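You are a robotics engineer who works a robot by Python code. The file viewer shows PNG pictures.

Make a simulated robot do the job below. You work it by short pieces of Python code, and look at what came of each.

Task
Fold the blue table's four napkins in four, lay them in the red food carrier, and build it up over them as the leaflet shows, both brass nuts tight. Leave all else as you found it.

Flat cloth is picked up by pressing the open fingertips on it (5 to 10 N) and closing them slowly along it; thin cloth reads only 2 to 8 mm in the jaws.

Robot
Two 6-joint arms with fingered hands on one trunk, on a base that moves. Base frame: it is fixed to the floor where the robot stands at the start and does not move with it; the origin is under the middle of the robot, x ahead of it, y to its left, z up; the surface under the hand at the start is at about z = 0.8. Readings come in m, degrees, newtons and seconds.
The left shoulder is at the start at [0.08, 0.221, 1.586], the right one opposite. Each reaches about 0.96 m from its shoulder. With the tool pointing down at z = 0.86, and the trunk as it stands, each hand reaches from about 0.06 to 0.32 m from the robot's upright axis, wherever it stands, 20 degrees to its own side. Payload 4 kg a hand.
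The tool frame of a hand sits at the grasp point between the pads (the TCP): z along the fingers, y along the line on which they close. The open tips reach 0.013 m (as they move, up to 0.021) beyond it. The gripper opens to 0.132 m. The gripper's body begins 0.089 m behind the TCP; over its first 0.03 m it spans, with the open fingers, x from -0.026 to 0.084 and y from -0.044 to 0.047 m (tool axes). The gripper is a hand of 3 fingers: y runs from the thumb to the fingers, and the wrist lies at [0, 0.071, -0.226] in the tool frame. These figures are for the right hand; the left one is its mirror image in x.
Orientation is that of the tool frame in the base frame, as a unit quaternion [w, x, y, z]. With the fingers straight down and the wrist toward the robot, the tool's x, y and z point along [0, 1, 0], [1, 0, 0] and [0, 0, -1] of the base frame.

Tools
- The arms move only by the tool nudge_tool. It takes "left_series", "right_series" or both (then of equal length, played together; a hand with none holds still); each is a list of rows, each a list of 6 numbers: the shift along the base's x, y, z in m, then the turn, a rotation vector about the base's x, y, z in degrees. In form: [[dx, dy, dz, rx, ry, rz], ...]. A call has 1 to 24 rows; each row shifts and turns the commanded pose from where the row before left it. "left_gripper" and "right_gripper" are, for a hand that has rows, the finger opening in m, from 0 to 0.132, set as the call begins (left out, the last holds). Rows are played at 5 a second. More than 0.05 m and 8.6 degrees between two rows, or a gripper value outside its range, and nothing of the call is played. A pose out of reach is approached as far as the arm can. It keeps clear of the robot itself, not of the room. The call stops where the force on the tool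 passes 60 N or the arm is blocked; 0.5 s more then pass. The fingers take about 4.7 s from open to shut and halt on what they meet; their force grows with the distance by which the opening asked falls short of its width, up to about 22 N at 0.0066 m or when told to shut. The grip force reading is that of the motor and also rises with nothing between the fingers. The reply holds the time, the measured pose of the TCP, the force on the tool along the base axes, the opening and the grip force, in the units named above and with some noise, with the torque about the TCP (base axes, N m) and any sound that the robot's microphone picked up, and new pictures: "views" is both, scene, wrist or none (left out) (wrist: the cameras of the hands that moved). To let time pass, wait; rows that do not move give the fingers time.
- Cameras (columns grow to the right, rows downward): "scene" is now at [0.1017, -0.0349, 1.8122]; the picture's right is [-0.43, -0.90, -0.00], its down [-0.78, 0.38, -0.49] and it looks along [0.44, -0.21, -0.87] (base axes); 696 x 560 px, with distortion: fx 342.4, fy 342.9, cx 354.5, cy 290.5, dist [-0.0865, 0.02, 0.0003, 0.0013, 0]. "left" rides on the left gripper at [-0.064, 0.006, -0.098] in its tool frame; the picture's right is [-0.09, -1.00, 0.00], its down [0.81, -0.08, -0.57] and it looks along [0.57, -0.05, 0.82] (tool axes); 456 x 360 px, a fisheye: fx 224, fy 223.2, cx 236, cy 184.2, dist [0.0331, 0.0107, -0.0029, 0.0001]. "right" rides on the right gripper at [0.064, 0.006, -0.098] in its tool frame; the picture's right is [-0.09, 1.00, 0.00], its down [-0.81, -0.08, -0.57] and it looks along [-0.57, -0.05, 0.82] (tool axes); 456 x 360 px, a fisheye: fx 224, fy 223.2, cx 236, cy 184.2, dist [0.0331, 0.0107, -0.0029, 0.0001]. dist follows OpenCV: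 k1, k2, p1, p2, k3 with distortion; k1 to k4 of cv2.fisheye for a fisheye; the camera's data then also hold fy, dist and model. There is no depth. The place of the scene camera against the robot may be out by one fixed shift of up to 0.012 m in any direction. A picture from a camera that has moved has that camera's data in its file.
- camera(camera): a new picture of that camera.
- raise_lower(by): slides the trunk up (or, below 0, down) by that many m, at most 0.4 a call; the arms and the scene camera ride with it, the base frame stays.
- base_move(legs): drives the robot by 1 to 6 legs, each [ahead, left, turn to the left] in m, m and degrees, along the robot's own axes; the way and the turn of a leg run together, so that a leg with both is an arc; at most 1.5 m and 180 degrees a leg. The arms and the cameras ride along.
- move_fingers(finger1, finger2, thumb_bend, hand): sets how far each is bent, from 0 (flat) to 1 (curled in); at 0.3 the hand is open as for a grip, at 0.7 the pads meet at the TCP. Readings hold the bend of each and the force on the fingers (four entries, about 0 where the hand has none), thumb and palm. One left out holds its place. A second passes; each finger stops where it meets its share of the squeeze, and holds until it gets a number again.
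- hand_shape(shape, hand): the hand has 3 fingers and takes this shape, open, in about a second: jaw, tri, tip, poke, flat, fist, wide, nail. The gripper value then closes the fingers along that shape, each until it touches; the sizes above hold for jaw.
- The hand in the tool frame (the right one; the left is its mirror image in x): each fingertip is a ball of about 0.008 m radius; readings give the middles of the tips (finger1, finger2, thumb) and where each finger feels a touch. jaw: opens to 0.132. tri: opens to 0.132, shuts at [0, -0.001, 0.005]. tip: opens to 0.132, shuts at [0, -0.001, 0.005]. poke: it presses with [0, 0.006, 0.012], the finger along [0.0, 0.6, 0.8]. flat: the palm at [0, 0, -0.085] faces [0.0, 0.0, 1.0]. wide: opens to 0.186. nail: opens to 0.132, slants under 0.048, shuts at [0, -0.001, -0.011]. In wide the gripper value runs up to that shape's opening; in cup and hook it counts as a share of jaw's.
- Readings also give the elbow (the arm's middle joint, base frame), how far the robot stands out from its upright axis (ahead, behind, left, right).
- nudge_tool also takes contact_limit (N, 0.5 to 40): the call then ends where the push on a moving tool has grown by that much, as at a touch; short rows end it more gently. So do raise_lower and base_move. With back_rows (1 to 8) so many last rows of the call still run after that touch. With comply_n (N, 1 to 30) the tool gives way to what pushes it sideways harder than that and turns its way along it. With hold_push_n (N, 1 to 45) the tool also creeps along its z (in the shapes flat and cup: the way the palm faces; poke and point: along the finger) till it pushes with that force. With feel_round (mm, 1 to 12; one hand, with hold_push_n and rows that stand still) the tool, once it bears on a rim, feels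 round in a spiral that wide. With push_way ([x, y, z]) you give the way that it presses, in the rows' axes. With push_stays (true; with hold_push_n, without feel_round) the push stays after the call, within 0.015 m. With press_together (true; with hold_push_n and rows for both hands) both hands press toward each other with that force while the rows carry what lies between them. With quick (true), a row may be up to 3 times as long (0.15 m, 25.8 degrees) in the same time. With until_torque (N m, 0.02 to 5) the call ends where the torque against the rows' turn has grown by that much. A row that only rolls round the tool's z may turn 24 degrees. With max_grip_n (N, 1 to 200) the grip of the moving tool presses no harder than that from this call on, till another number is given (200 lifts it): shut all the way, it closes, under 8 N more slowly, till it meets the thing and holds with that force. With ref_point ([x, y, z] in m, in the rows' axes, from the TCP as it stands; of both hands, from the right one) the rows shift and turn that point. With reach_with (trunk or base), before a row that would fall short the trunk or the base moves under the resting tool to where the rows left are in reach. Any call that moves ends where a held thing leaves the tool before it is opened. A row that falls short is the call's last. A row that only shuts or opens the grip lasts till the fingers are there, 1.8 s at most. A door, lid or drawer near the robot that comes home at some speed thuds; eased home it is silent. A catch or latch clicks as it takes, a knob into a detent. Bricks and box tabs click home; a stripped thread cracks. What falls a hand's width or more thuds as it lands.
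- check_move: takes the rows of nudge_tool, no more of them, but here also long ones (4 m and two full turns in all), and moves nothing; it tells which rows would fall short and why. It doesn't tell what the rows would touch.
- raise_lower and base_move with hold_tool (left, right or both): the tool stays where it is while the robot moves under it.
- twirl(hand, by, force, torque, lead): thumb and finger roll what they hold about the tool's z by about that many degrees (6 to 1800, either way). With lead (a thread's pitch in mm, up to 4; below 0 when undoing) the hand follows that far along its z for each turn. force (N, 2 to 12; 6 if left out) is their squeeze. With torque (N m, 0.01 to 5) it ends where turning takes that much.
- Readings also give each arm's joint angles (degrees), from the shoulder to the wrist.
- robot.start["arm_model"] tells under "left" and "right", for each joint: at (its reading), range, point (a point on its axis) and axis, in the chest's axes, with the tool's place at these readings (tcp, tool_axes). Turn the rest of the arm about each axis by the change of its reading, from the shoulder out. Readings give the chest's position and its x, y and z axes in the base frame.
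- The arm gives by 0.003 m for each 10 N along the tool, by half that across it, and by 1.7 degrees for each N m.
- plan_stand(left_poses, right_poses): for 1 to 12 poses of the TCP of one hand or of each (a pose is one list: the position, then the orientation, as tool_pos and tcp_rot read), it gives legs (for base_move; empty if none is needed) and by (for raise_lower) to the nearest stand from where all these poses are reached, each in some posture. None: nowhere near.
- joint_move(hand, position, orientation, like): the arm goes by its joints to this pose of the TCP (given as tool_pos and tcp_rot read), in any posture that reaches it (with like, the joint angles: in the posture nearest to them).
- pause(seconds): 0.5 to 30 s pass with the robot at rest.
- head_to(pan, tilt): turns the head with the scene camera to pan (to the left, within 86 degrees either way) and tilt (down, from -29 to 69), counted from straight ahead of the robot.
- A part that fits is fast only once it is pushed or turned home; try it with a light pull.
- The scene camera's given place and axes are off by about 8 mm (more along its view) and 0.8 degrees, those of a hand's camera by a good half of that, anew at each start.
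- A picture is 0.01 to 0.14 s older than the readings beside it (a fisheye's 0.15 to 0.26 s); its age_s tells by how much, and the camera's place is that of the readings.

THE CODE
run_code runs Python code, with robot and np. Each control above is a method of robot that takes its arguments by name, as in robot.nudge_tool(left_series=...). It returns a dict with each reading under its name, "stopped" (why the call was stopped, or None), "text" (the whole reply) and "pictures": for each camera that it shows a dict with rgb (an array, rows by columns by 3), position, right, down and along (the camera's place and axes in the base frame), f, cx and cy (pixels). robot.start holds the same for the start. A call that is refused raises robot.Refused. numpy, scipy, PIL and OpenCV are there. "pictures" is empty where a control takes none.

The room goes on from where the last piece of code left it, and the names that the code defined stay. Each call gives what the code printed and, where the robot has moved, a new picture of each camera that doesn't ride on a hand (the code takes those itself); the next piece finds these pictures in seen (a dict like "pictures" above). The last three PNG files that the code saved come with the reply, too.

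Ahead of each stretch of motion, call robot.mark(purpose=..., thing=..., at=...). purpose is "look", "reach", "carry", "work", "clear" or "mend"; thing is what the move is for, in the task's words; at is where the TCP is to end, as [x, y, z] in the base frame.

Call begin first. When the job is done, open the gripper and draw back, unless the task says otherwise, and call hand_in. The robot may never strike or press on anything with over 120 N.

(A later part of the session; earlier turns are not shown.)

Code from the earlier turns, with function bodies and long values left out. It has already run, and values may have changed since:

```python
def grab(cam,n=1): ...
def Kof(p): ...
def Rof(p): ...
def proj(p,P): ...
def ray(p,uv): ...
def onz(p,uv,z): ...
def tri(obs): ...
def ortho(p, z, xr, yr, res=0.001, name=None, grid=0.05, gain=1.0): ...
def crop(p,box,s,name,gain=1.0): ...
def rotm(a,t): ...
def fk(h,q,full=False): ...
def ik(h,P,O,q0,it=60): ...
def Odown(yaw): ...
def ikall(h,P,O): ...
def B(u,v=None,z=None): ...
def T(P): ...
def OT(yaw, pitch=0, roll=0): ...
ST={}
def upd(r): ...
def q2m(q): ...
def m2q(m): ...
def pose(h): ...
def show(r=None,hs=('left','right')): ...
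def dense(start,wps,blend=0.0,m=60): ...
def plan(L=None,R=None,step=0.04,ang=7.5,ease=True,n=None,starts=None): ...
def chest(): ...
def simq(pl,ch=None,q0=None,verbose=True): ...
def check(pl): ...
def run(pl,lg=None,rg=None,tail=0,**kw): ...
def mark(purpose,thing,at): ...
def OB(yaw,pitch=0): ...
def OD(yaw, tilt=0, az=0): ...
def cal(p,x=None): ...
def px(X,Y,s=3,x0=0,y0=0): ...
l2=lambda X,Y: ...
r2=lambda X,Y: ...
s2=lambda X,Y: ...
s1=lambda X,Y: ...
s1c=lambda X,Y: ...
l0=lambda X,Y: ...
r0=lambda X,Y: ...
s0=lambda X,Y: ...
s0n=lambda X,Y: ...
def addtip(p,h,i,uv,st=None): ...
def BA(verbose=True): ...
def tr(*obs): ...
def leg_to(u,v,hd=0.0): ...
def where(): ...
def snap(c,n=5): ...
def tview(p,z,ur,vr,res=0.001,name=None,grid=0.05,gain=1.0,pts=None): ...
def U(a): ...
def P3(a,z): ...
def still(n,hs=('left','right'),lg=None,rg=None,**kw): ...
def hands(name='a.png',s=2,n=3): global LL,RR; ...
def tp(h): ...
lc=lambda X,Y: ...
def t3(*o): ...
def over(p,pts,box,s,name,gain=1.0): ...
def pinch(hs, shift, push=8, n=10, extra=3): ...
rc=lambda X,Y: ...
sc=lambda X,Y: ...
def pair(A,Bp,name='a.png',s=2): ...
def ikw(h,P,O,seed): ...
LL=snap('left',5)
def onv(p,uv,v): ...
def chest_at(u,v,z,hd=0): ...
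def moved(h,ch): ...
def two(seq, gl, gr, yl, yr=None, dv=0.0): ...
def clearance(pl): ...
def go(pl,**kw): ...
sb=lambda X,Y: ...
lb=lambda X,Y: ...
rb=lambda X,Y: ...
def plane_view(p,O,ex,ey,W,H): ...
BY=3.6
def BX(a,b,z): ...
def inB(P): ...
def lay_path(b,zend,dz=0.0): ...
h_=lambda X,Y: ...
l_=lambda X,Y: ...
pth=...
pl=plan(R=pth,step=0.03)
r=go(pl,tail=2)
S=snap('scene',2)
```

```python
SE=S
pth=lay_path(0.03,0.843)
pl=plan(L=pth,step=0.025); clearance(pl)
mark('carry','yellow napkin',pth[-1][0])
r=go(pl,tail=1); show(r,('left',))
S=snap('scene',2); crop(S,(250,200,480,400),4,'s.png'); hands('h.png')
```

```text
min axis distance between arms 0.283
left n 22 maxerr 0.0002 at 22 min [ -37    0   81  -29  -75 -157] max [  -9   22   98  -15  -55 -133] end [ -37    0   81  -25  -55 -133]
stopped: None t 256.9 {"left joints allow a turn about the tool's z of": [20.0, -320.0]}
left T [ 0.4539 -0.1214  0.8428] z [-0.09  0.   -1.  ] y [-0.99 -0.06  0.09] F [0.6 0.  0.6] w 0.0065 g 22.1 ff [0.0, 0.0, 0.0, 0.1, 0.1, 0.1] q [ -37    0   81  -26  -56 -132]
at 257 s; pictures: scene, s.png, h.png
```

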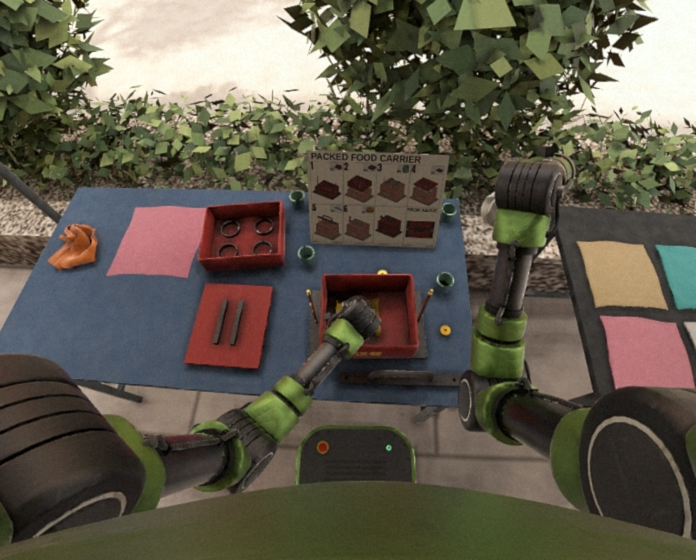

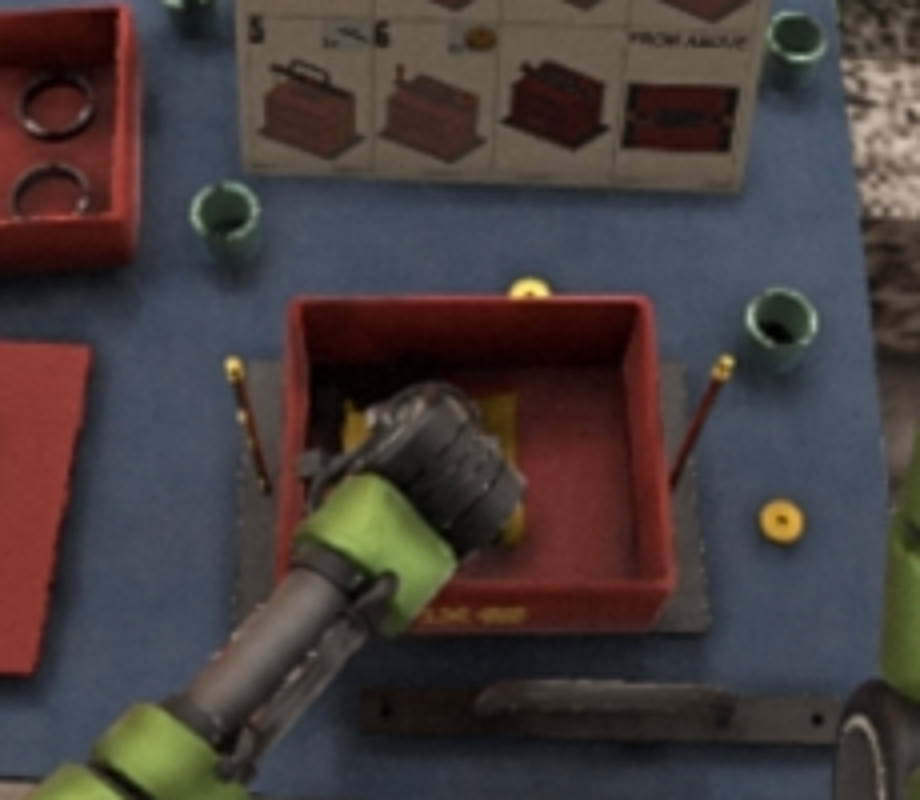

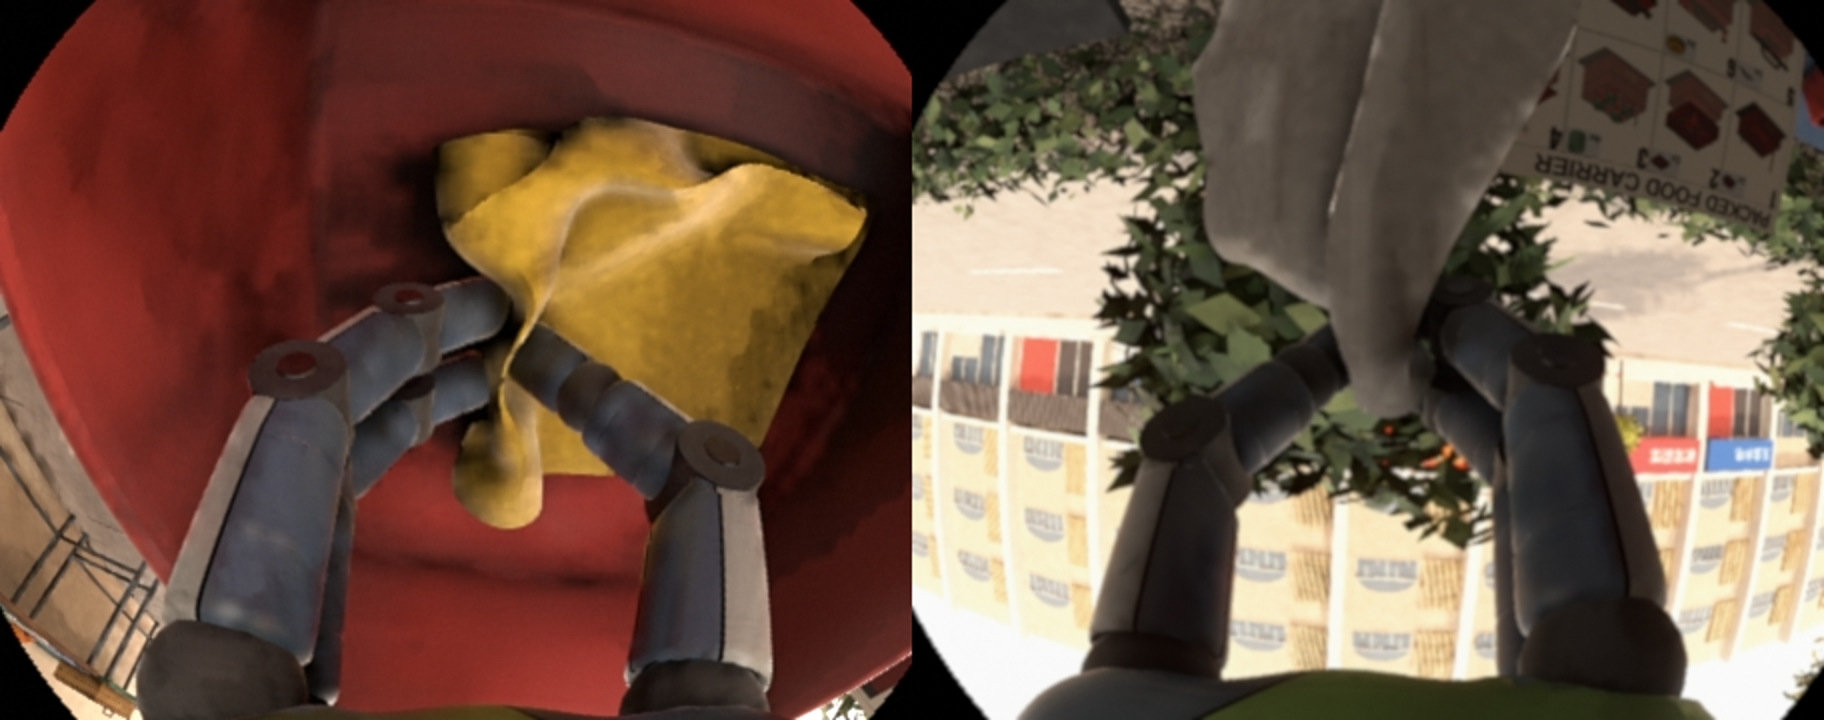

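```python
Y=180+BY
pth=[(BX(-0.047,0.03,0.90),OT(Y,-4)),(BX(-0.02,0.03,1.0),OT(Y,0)),(BX(0.06,0.05,1.10),OT(Y,12))]
mark('clear','yellow napkin',pth[-1][0])
r=still(4,('left',),lg=0.03); show(r,('left',))
pl=plan(L=pth,step=0.03); clearance(pl)
r=go(pl,tail=1); show(r,('left',))
S=snap('scene',2); crop(S,(250,200,480,400),4,'s.png'); hands('h.png')
```

```text
stopped: None t 258.5 {'left_mean force': [0.4, 0.03, 0.72], 'right_mean force': [-0.46, 0.48, -1.66], "left joints allow a turn about the tool's z of": [20.0, -320.0]}
left T [ 0.4535 -0.1214  0.8432] z [-0.09  0.   -1.  ] y [-0.99 -0.06  0.09] F [0.4 0.3 0.6] w 0.0305 g 0.0 ff [0.0, 0.0, 0.1, 0.0, 0.1, 0.1] q [ -37    0   82  -26  -56 -133]
min axis distance between arms 0.251
left n 11 maxerr 0.0000 at 0 min [ -37   -1   81  -26  -75 -152] max [ -30    7  113  -24  -56 -133] end [ -30    7  113  -25  -74 -152]
stopped: None t 262.0 {"left joints allow a turn about the tool's z of": [10.0, -70.0]}
left T [ 0.5597 -0.094   1.0994] z [ 0.21 -0.   -0.98] y [-0.98 -0.06 -0.21] F [ 0.1  0.  -1.2] w 0.0305 g 0.0 ff [0.0, 0.0, 0.1, 0.0, 0.1, 0.1] q [ -30    6  114  -24  -74 -152]
at 262 s; pictures: scene, s.png, h.png
```

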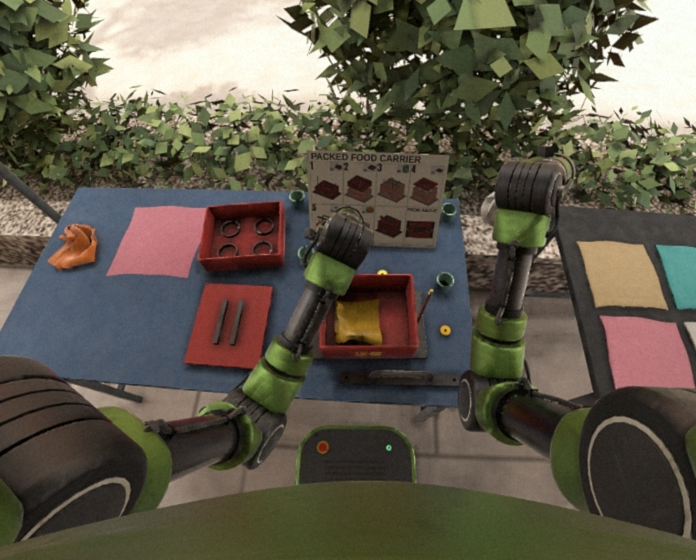

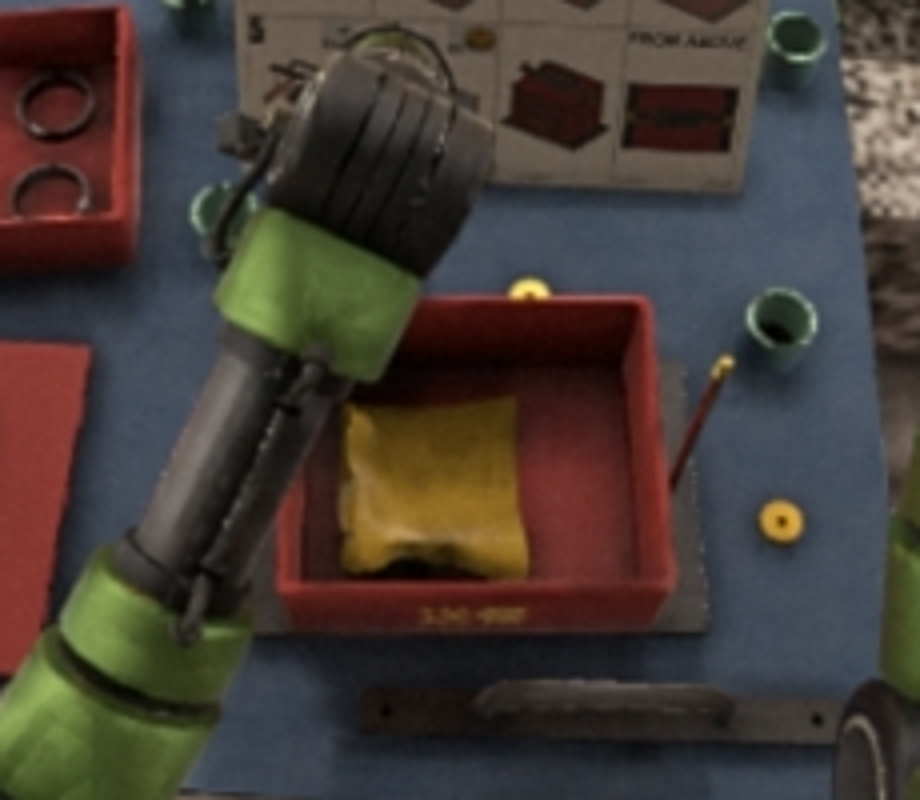

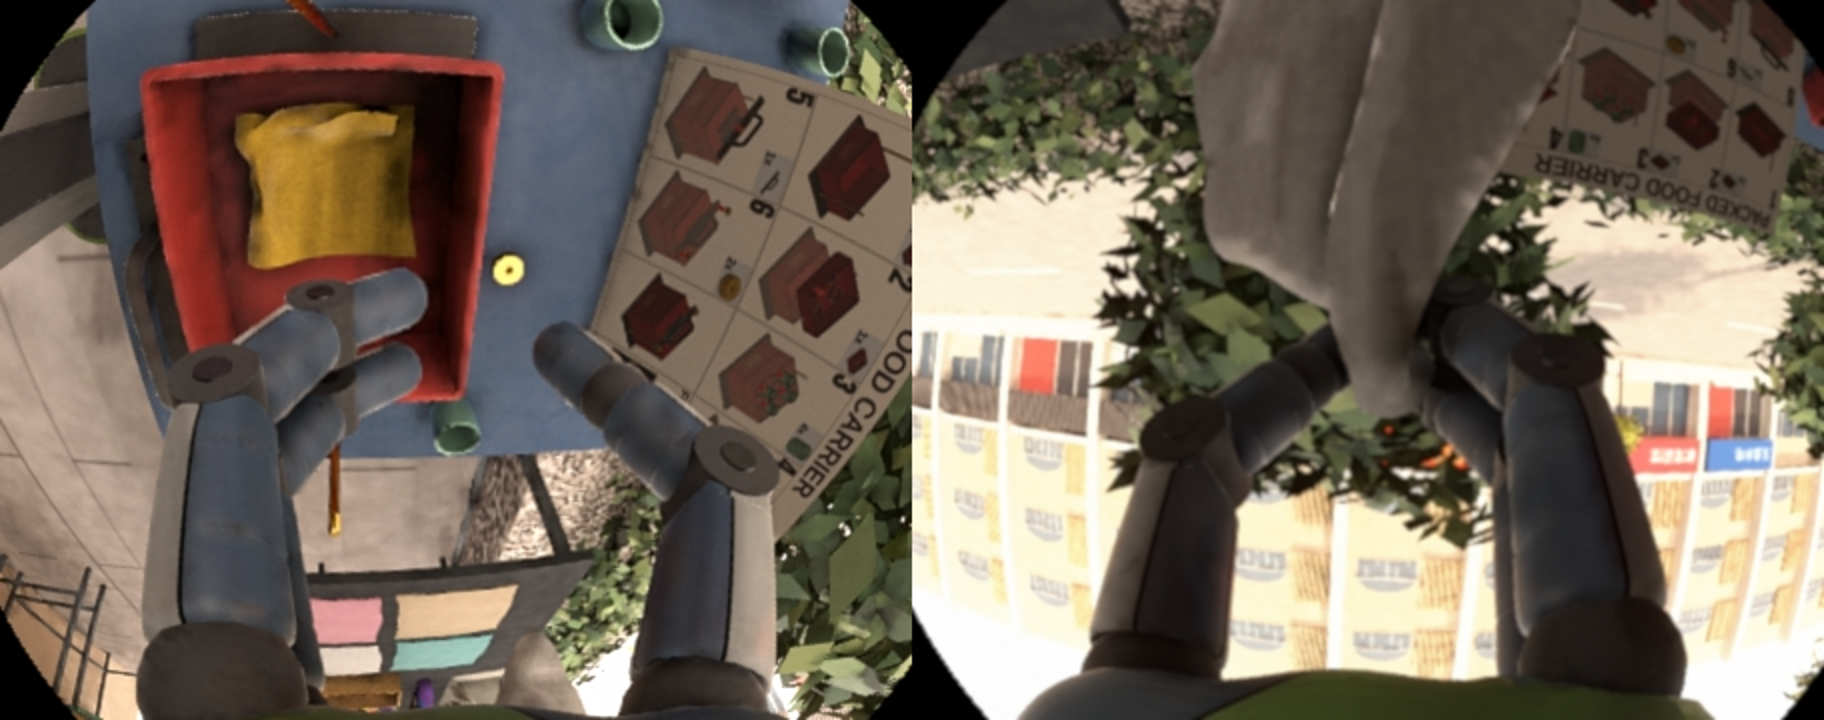

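```python
LY=LL; SY=S
print('white bottom', T(onv(LL,(270,316),-0.43)) if True else '')
lg=leg_to(0.0,0.64,0); print(lg)
ch=chest_at(0.0,0.64,1.536,0)
for h in('left','right'): print(h,T(moved(h,ch)[0]))
```

```text
white bottom [[ 0.76109401 -0.27415696  1.06383828]]
[-0.0075, 0.7816, -2.7]
left [0.53583305 0.66140359 1.0996649 ]
right [0.62909768 0.31963906 1.27557725]
at 262 s; pictures: none, as the robot has not moved
```

```python
mark('mend','white napkin',moved('right',ch)[0])
r=upd(robot.base_move(legs=[lg])); show(r,('left','right')); where()
S=snap('scene',2); crop(S,(0,0,696,560),2,'s.png'); hands('h.png')
```

```text
stopped: None t 266.4 {}
left T [0.5374 0.6674 1.0999] z [ 0.21 -0.01 -0.98] y [-0.98 -0.01 -0.21] F [ 0.9  0.2 -1.6] w 0.0305 g 0.1 ff [0.0, 0.1, 0.0, 0.0, 0.0, 0.0] q [ -30    6  114  -24  -74 -152]
right T [0.6275 0.3248 1.2745] z [ 0.79 -0.05 -0.62] y [-0.05  0.99 -0.14] F [-0.5 -0.3 -0.4] w 0.0 g 22.2 ff [0.0, 0.0, 0.0, 0.0, 0.1, 0.0] q [  3  11 127 -40 -80 -95]
base [0.0007 0.6484] hd -0.2 chest z 1.5363
at 268 s; pictures: scene, s.png, h.png
```

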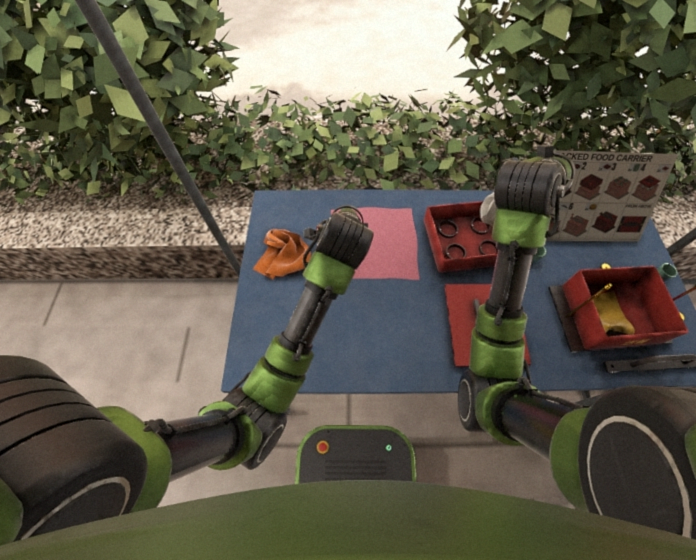

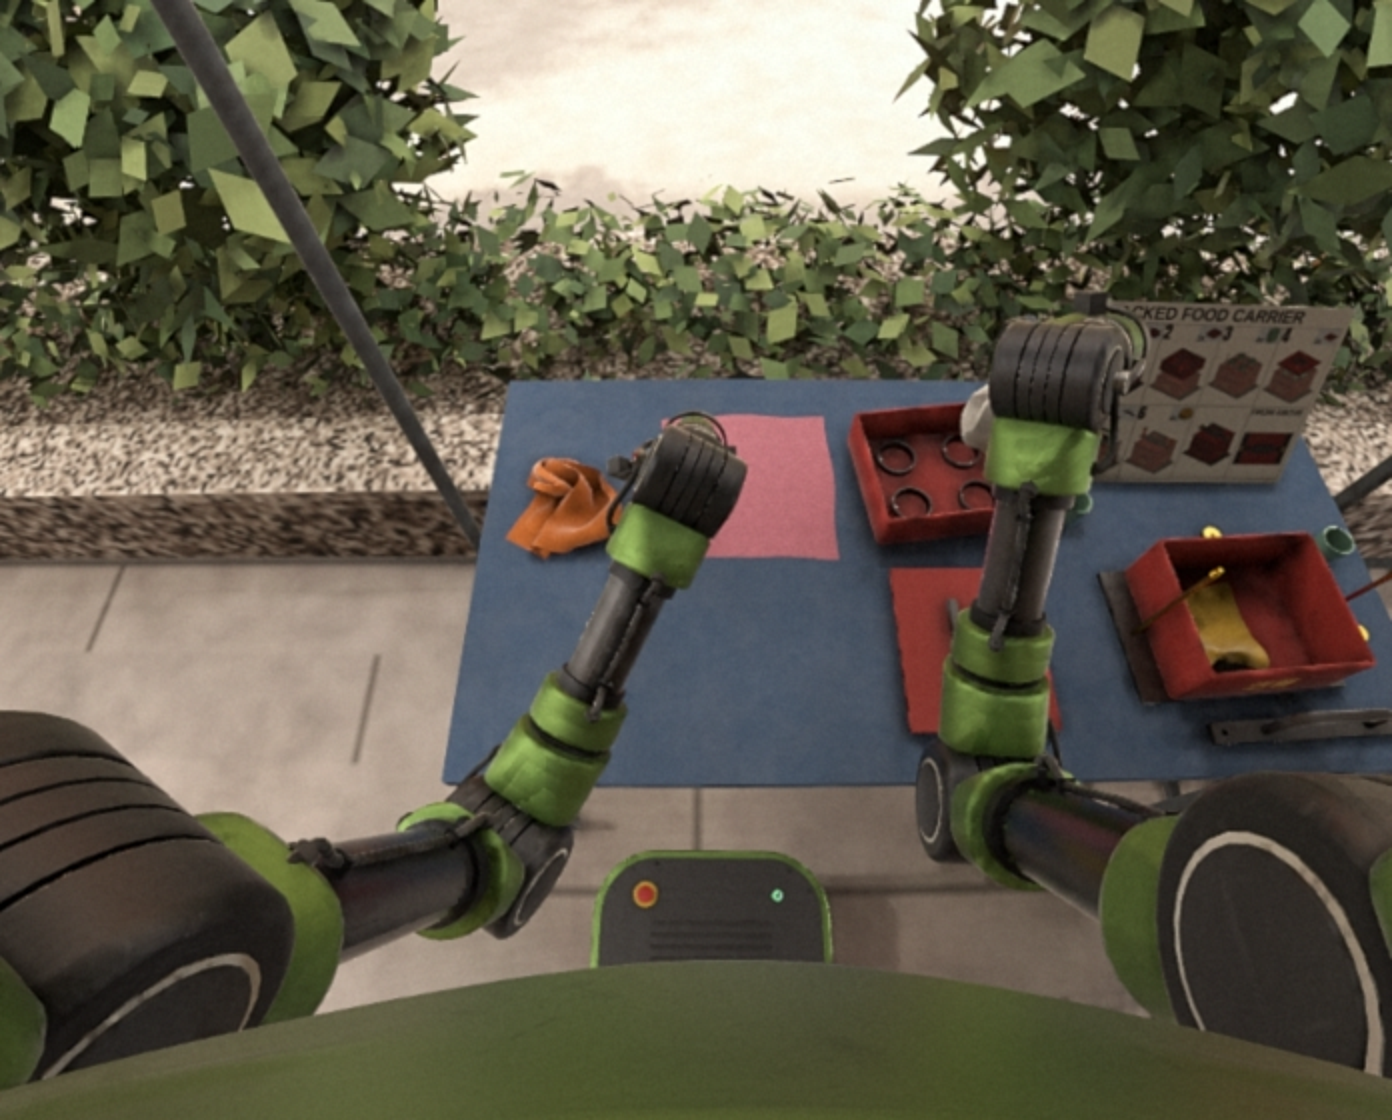

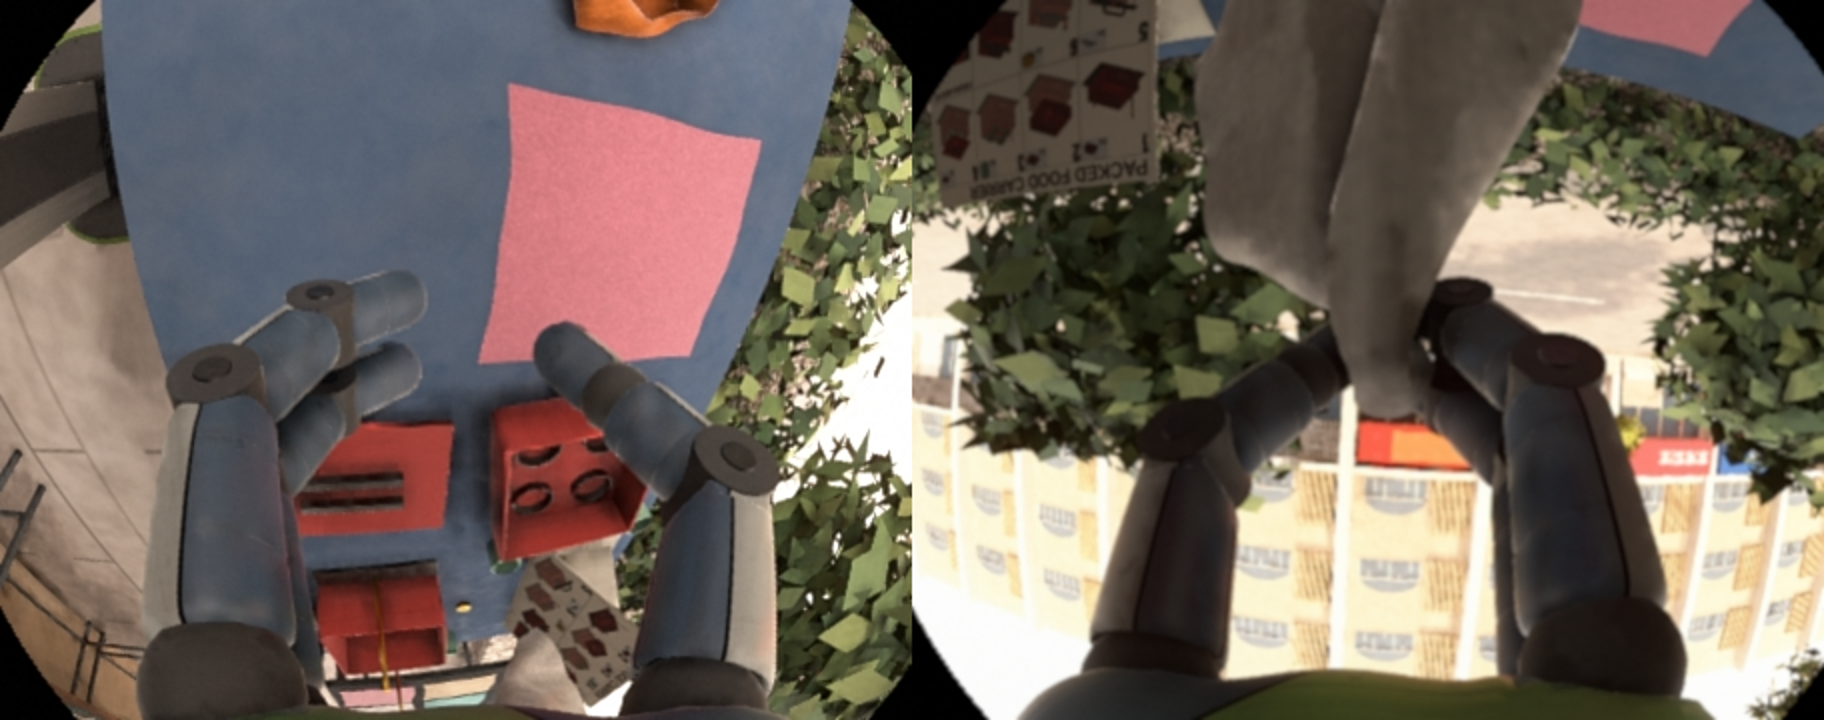

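```python
pr=[(B(0.56,0.40,1.20),OT(138,32,8)),(B(0.45,0.46,1.10),OT(180,8,18))]
pL=[(B(0.50,0.80,1.05),OT(180,6)),(B(0.46,0.90,1.0),OT(180,0,-10))]
pl=plan(L=pL,R=pr,step=0.035); simq(pl); check(pl); clearance(pl)
nx=[(B(0.44,0.50,1.02),OT(180,0,20)),(B(0.43,0.62,0.92),OT(180,0,20)),(B(0.42,0.74,0.85),OT(180,0,15)),(B(0.42,0.80,0.828),OT(180,0,10))]
q=simq(pl,verbose=False)
simq(plan(R=nx,starts={'right':pr[-1]}),q0=q)
```

```text
left n 13 maxerr 0.0950 at 13 min [ -30   -9  114  -24  -74 -172] max [  13    6  120   17  -68 -152] end [  13   -9  116   17  -70 -172]
right n 13 maxerr 0.0272 at 13 min [   1  -12  126  -40  -80 -172] max [  7  11 135  18 -70 -95] end [   7  -12  133   18  -73 -172]
left hand would fall short: row 9, 10, 11, 12, 13 (row 9: joint 6 at its end (1 is at the shoulder); short by 0.02 m and 2.0 degrees; another posture of the arm reaches the last pose; with reach_with the robot looks for a place from which the rows are in reach)
right hand would fall short: row 13 (row 13: joint 6 at its end (1 is at the shoulder); short by 0.013 m and 4.0 degrees; another posture of the arm reaches the last pose; with reach_with the robot looks for a place from which the rows are in reach)
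left fingertips at the last pose, as now bent (base frame): [[0.621, 0.798, 0.993], [0.616, 0.775, 0.997], [0.665, 0.777, 0.996]]
right fingertips at the last pose, as now bent (base frame
min axis distance between arms 0.266
right n 13 maxerr 0.0272 at 0 min [ -51  -14   64  -35  -73 -172] max [   7   11  133   18  -44 -108] end [ -51   11   64  -35  -47 -108]
at 268 s; pictures: scene
```

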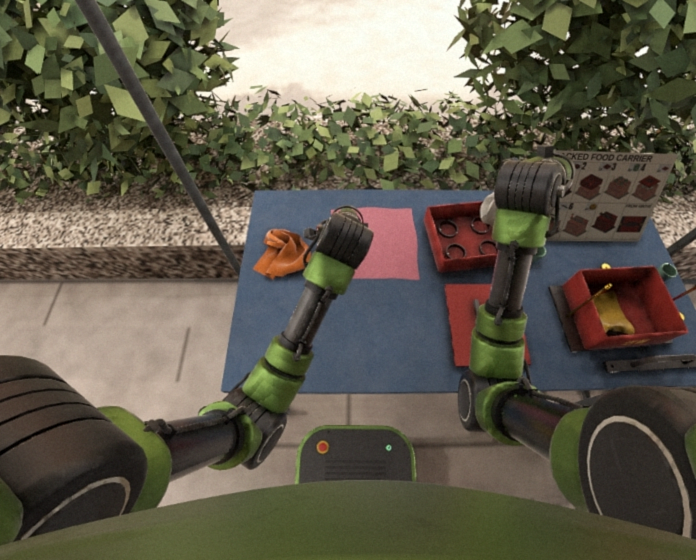

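```python
pr=[(B(0.56,0.40,1.20),OT(132,32,8)),(B(0.46,0.46,1.10),OT(168,8,15))]
pL=[(B(0.50,0.80,1.05),OT(-165,6)),(B(0.46,0.93,1.0),OT(-150,0,-10))]
pl=plan(L=pL,R=pr,step=0.035); clearance(pl)
mark('mend','white napkin',pr[-1][0])
r=go(pl,tail=2); show(r,('left','right'))
S=snap('scene',2); crop(S,(220,150,570,450),3,'s.png'); hands('h.png')
```

```text
min axis distance between arms 0.266
left n 12 maxerr 0.0000 at 0 min [ -30   -8  114  -24  -74 -158] max [  12    6  119   -4  -72 -150] end [  12   -8  116   -4  -72 -158]
right n 12 maxerr 0.0000 at 0 min [   0  -10  126  -40  -80 -162] max [  3  11 134   4 -74 -95] end [   2  -10  132    4  -75 -162]
stopped: None t 271.9 {'left_mean force': [-0.22, 0.36, -0.29], 'right_mean force': [-0.32, 0.12, -1.39], "left joints allow a turn about the tool's z of": [10.0, -70.0], "right joints allow a turn about the tool's z of": [70.0, 0.0]}
left T [0.4609 0.9309 1.0001] z [-0.   -0.18 -0.98] y [-0.86 -0.49  0.09] F [-0.3  0.  -0.3] w 0.0305 g 0.1 ff [0.1, 0.0, 0.1, 0.1, 0.0, 0.0] q [  12   -8  116   -4  -72 -158]
right T [0.4601 0.4611 1.1016] z [ 0.14  0.26 -0.96] y [-0.97  0.24 -0.08] F [-0.6  0.1 -1.5] w 0.0 g 22.5 ff [0.0, 0.0, 0.0, 0.1, 0.0, 0.1] q [   2  -10  132    4  -76 -162]
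at 272 s; pictures: scene, s.png, h.png
```

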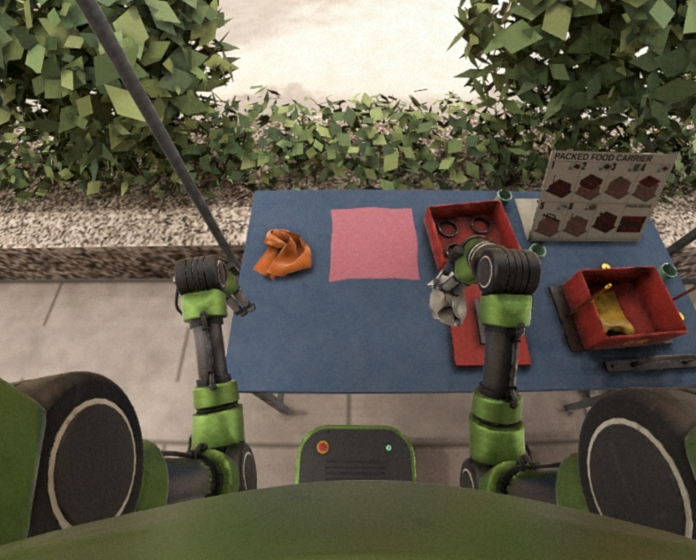

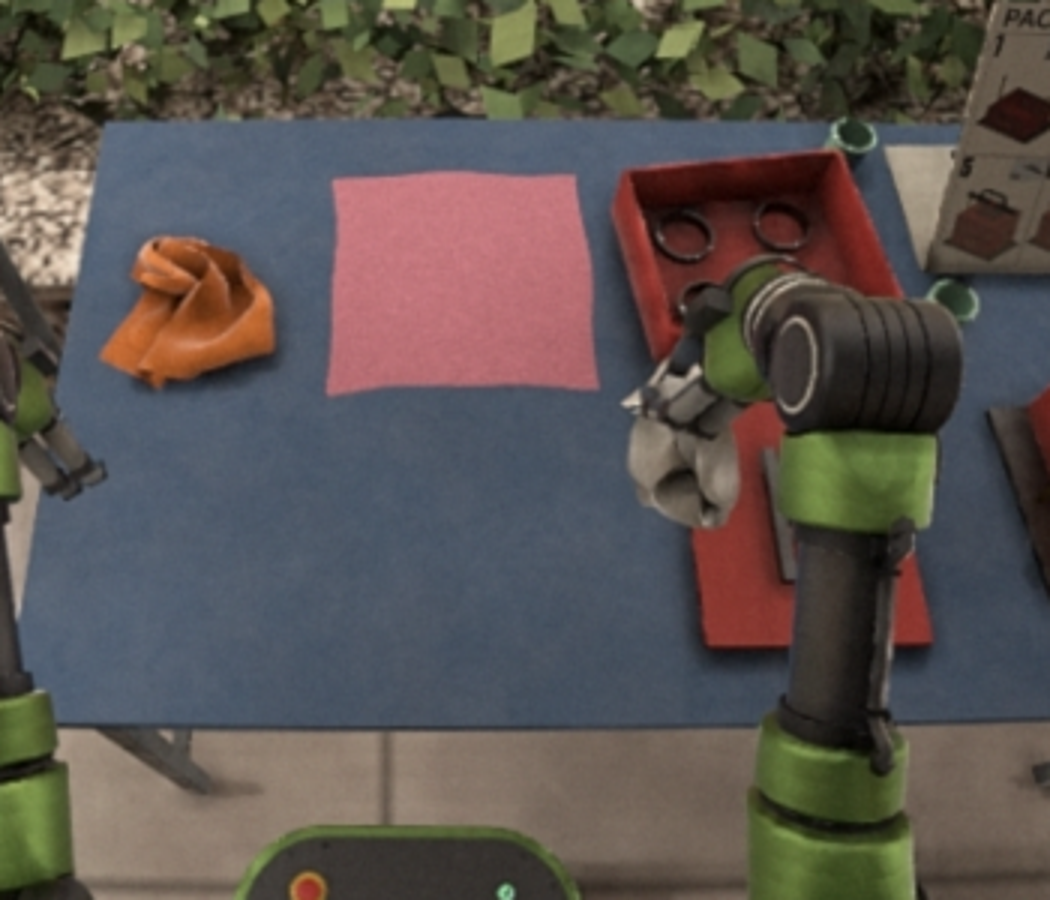

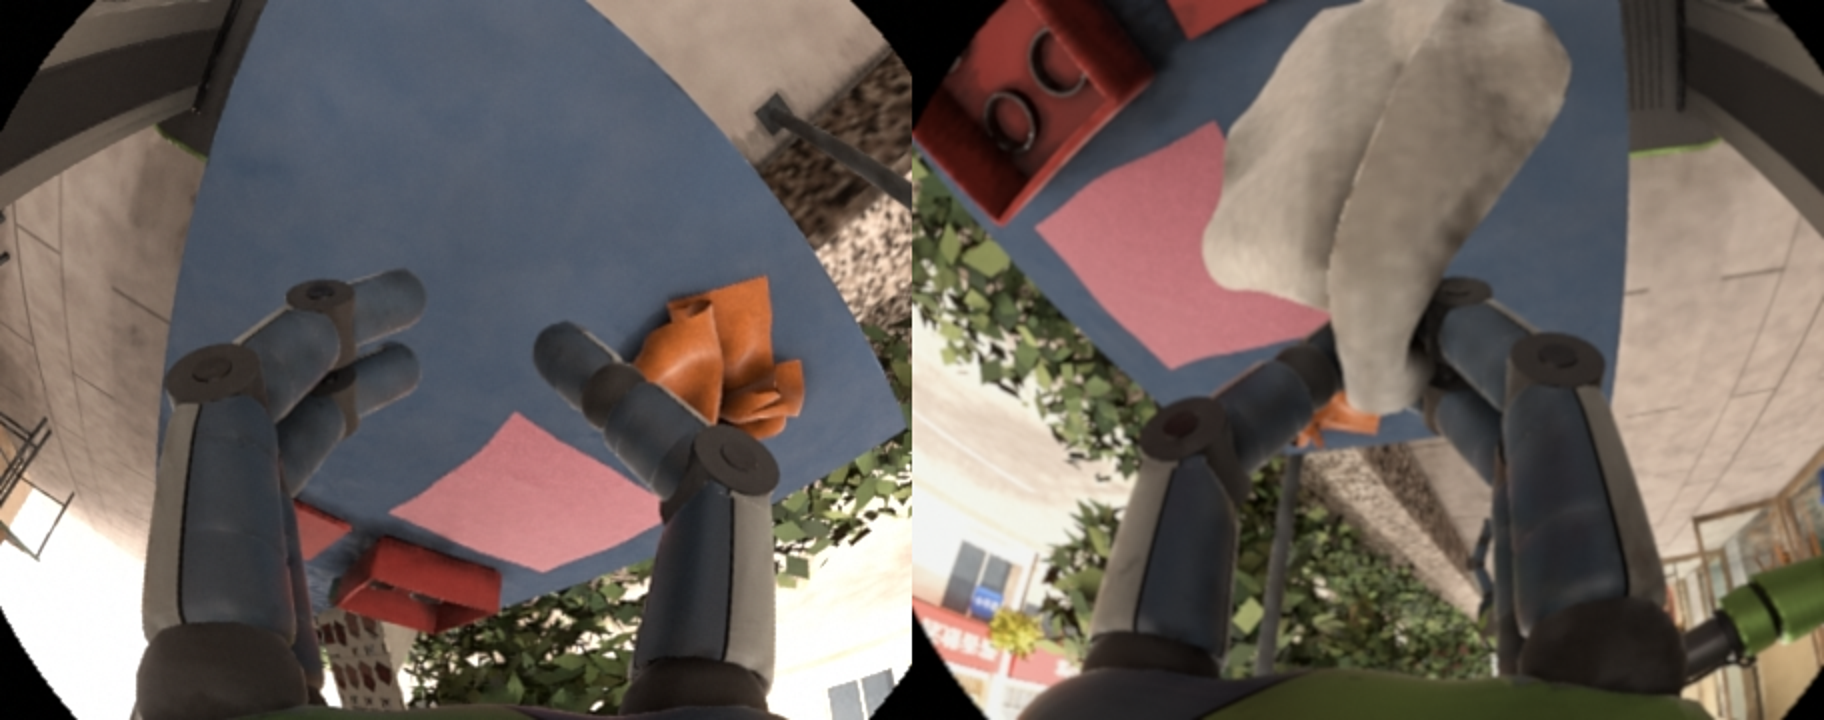

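```python
S=snap('scene',8); crop(S,(410,255,490,345),10,'s.png',1.3)
RR=snap('right',5); crop(RR,(120,0,360,230),4,'r.png',1.2)
```

```text
at 272 s; pictures: s.png, r.png
```

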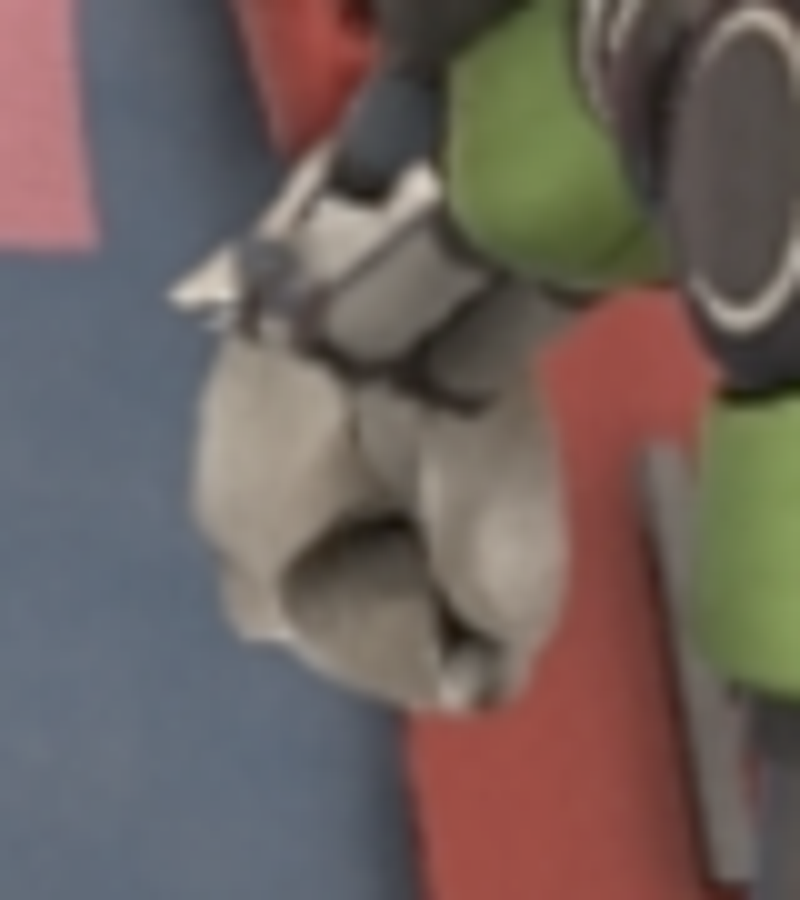

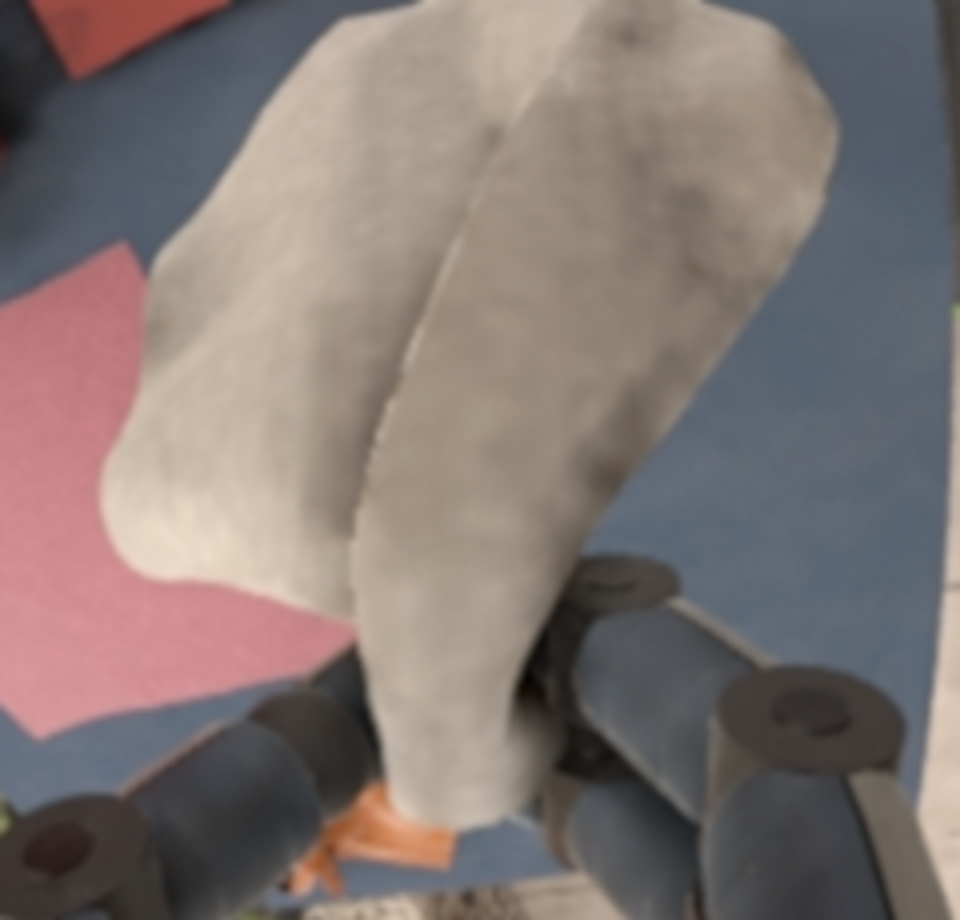

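```python
pr=[(B(0.45,0.48,1.03),OT(172,2,18)),(B(0.44,0.54,0.985),OT(178,0,20)),(B(0.43,0.63,0.94),OT(180,0,20)),(B(0.425,0.72,0.885),OT(180,0,16)),(B(0.42,0.79,0.84),OT(180,0,12))]
pL=[(B(0.46,1.02,1.0),OT(-145,0,-8))]
pl=plan(L=pL,R=pr,step=0.025); clearance(pl)
mark('mend','white napkin',pr[-1][0])
r=go(pl,tail=1); show(r,('left','right'))
S=snap('scene',3); crop(S,(250,230,480,410),4,'s.png'); hands('h.png')
```

```text
Traceback (most recent call last):
  File "code86", line 3, in <module>
    pl=plan(L=pL,R=pr,step=0.025); clearance(pl)
  File "code6", line 44, in plan
    ci=np.maximum(dp,da); c=ci if c is None else np.maximum(c,ci)
                                                 ~~~~~~~~~~^^^^^^
ValueError: operands could not be broadcast together with shapes (60,) (300,)
at 272 s; pictures: none, as the robot has not moved
```

```python
_dense=dense
def plan2(L=None,R=None,**kw):
    # allow different numbers of waypoints: resample the shorter list
    if L is not None and R is not None and len(L)!=len(R):
        n=max(len(L),len(R)); st=kw.get('starts')
        def rs(h,w):
            if len(w)==n: return w
            Ps,Os=dense(st[h] if st else pose(h),w); idx=np.round(np.linspace(0,len(Ps)-1,n+1)[1:]).astype(int)
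            return [(Ps[i],Os[i]) for i in idx]
        L=rs('left',L); R=rs('right',R)
    return plan(L=L,R=R,**kw)
pl=plan2(L=pL,R=pr,step=0.025); clearance(pl)
mark('mend','white napkin',pr[-1][0])
r=go(pl,tail=1); show(r,('left','right'))
S=snap('scene',3); crop(S,(250,230,480,410),4,'s.png'); hands('h.png')
```

```text
min axis distance between arms 0.262
left n 19 maxerr 0.0000 at 3 min [  12   -8  112   -4  -72 -166] max [  24   -4  116   -2  -72 -158] end [  24   -4  112   -2  -72 -166]
right n 19 maxerr 0.0000 at 18 min [ -49  -13   70  -31  -76 -167] max [   2    8  132   11  -47 -111] end [ -49    8   70  -31  -47 -111]
stopped: None t 276.6 {"left joints allow a turn about the tool's z of": [0.0, -80.0], "right joints allow a turn about the tool's z of": [310.0, -30.0]}
left T [0.4604 1.0205 1.0003] z [ 0.   -0.14 -0.99] y [-0.82 -0.56  0.08] F [-0.4 -0.1 -0.3] w 0.0305 g 0.0 ff [0.0, 0.0, 0.1, 0.0, 0.0, 0.0] q [  24   -4  112   -1  -72 -167]
right T [0.4194 0.7905 0.8393] z [ 0.    0.2  -0.98] y [-1.  0. -0.] F [ 0.2 -0.4 -0.5] w 0.0 g 22.1 ff [0.0, 0.0, 0.0, 0.0, 0.0, 0.1] q [ -50    8   70  -32  -47 -110]
at 277 s; pictures: scene, s.png, h.png
```

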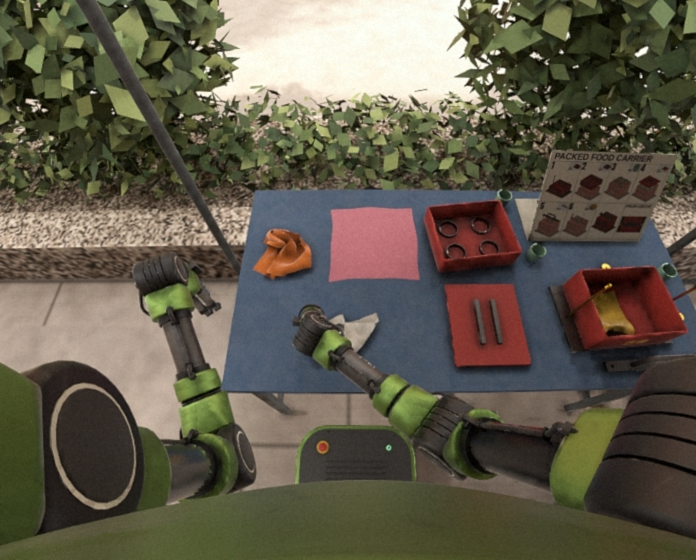

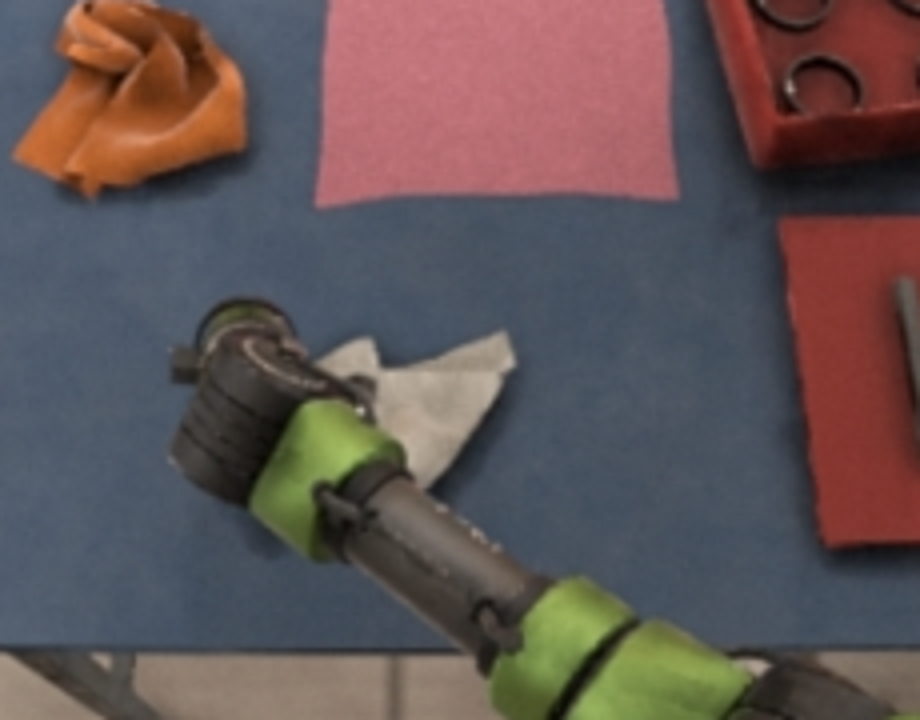

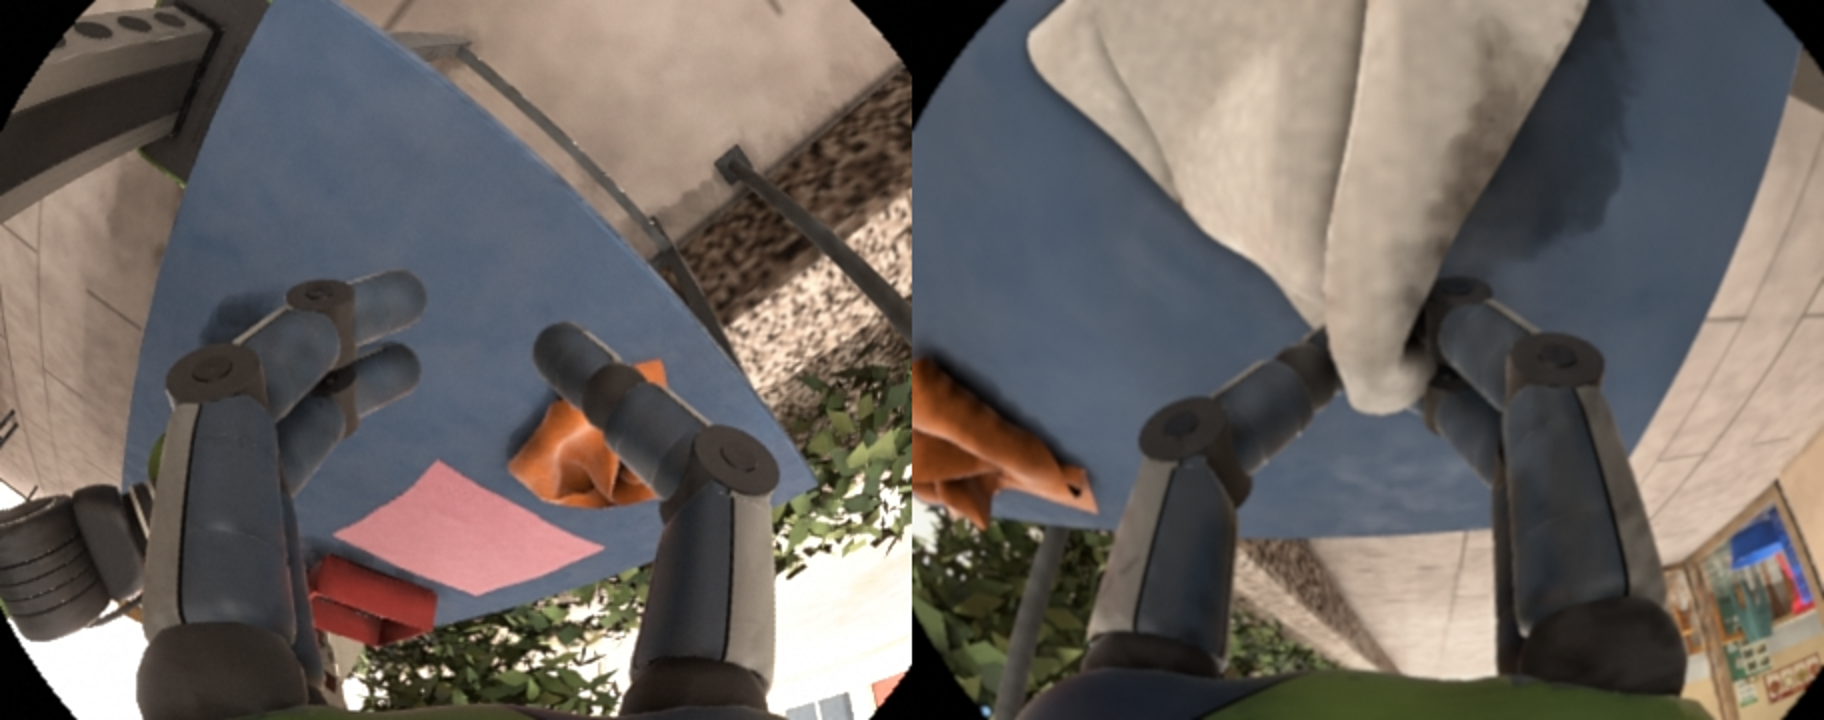

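```python
pr=[(B(0.42,0.79,0.90),OT(180,0,8)),(B(0.43,0.68,0.97),OT(175,0,8)),(B(0.45,0.53,0.98),OT(165,0,10))]
pL=[(B(0.46,0.92,0.98),OT(-158,0,-10))]
mark('mend','white napkin',pr[-1][0])
r=still(4,('right',),rg=0.032)
pl=plan2(L=pL,R=pr,step=0.035); clearance(pl)
r=go(pl,tail=1); show(r,('left','right'))
S=snap('scene',6); crop(S,(290,280,410,380),9,'s.png',1.15); hands('h.png')
```

```text
min axis distance between arms 0.219
left n 11 maxerr 0.0002 at 3 min [  11   -9  112   -1  -72 -167] max [  24   -4  113    0  -67 -165] end [  11   -9  113    0  -67 -165]
right n 11 maxerr 0.0000 at 2 min [ -51  -10   70  -32  -69 -146] max [ -15    8  114  -11  -47 -110] end [ -15  -10  114  -11  -67 -146]
stopped: None t 281.0 {"left joints allow a turn about the tool's z of": [0.0, -90.0], "right joints allow a turn about the tool's z of": [80.0, -20.0]}
left T [0.4592 0.9197 0.9801] z [ 0.   -0.17 -0.99] y [-0.93 -0.37  0.06] F [-0.4  0.8 -0.3] w 0.0305 g 0.0 ff [0.1, 0.0, 0.0, 0.1, 0.0, 0.1] q [  11   -9  114    0  -67 -165]
right T [0.4502 0.5295 0.9806] z [ 0.    0.18 -0.98] y [-0.97  0.25  0.04] F [ 0.7  0.7 -0.8] w 0.0327 g 0.0 ff [0.0, 0.0, 0.0, 0.0, 0.0, 0.0] q [ -14  -10  114  -11  -67 -147]
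at 281 s; pictures: scene, s.png, h.png
```

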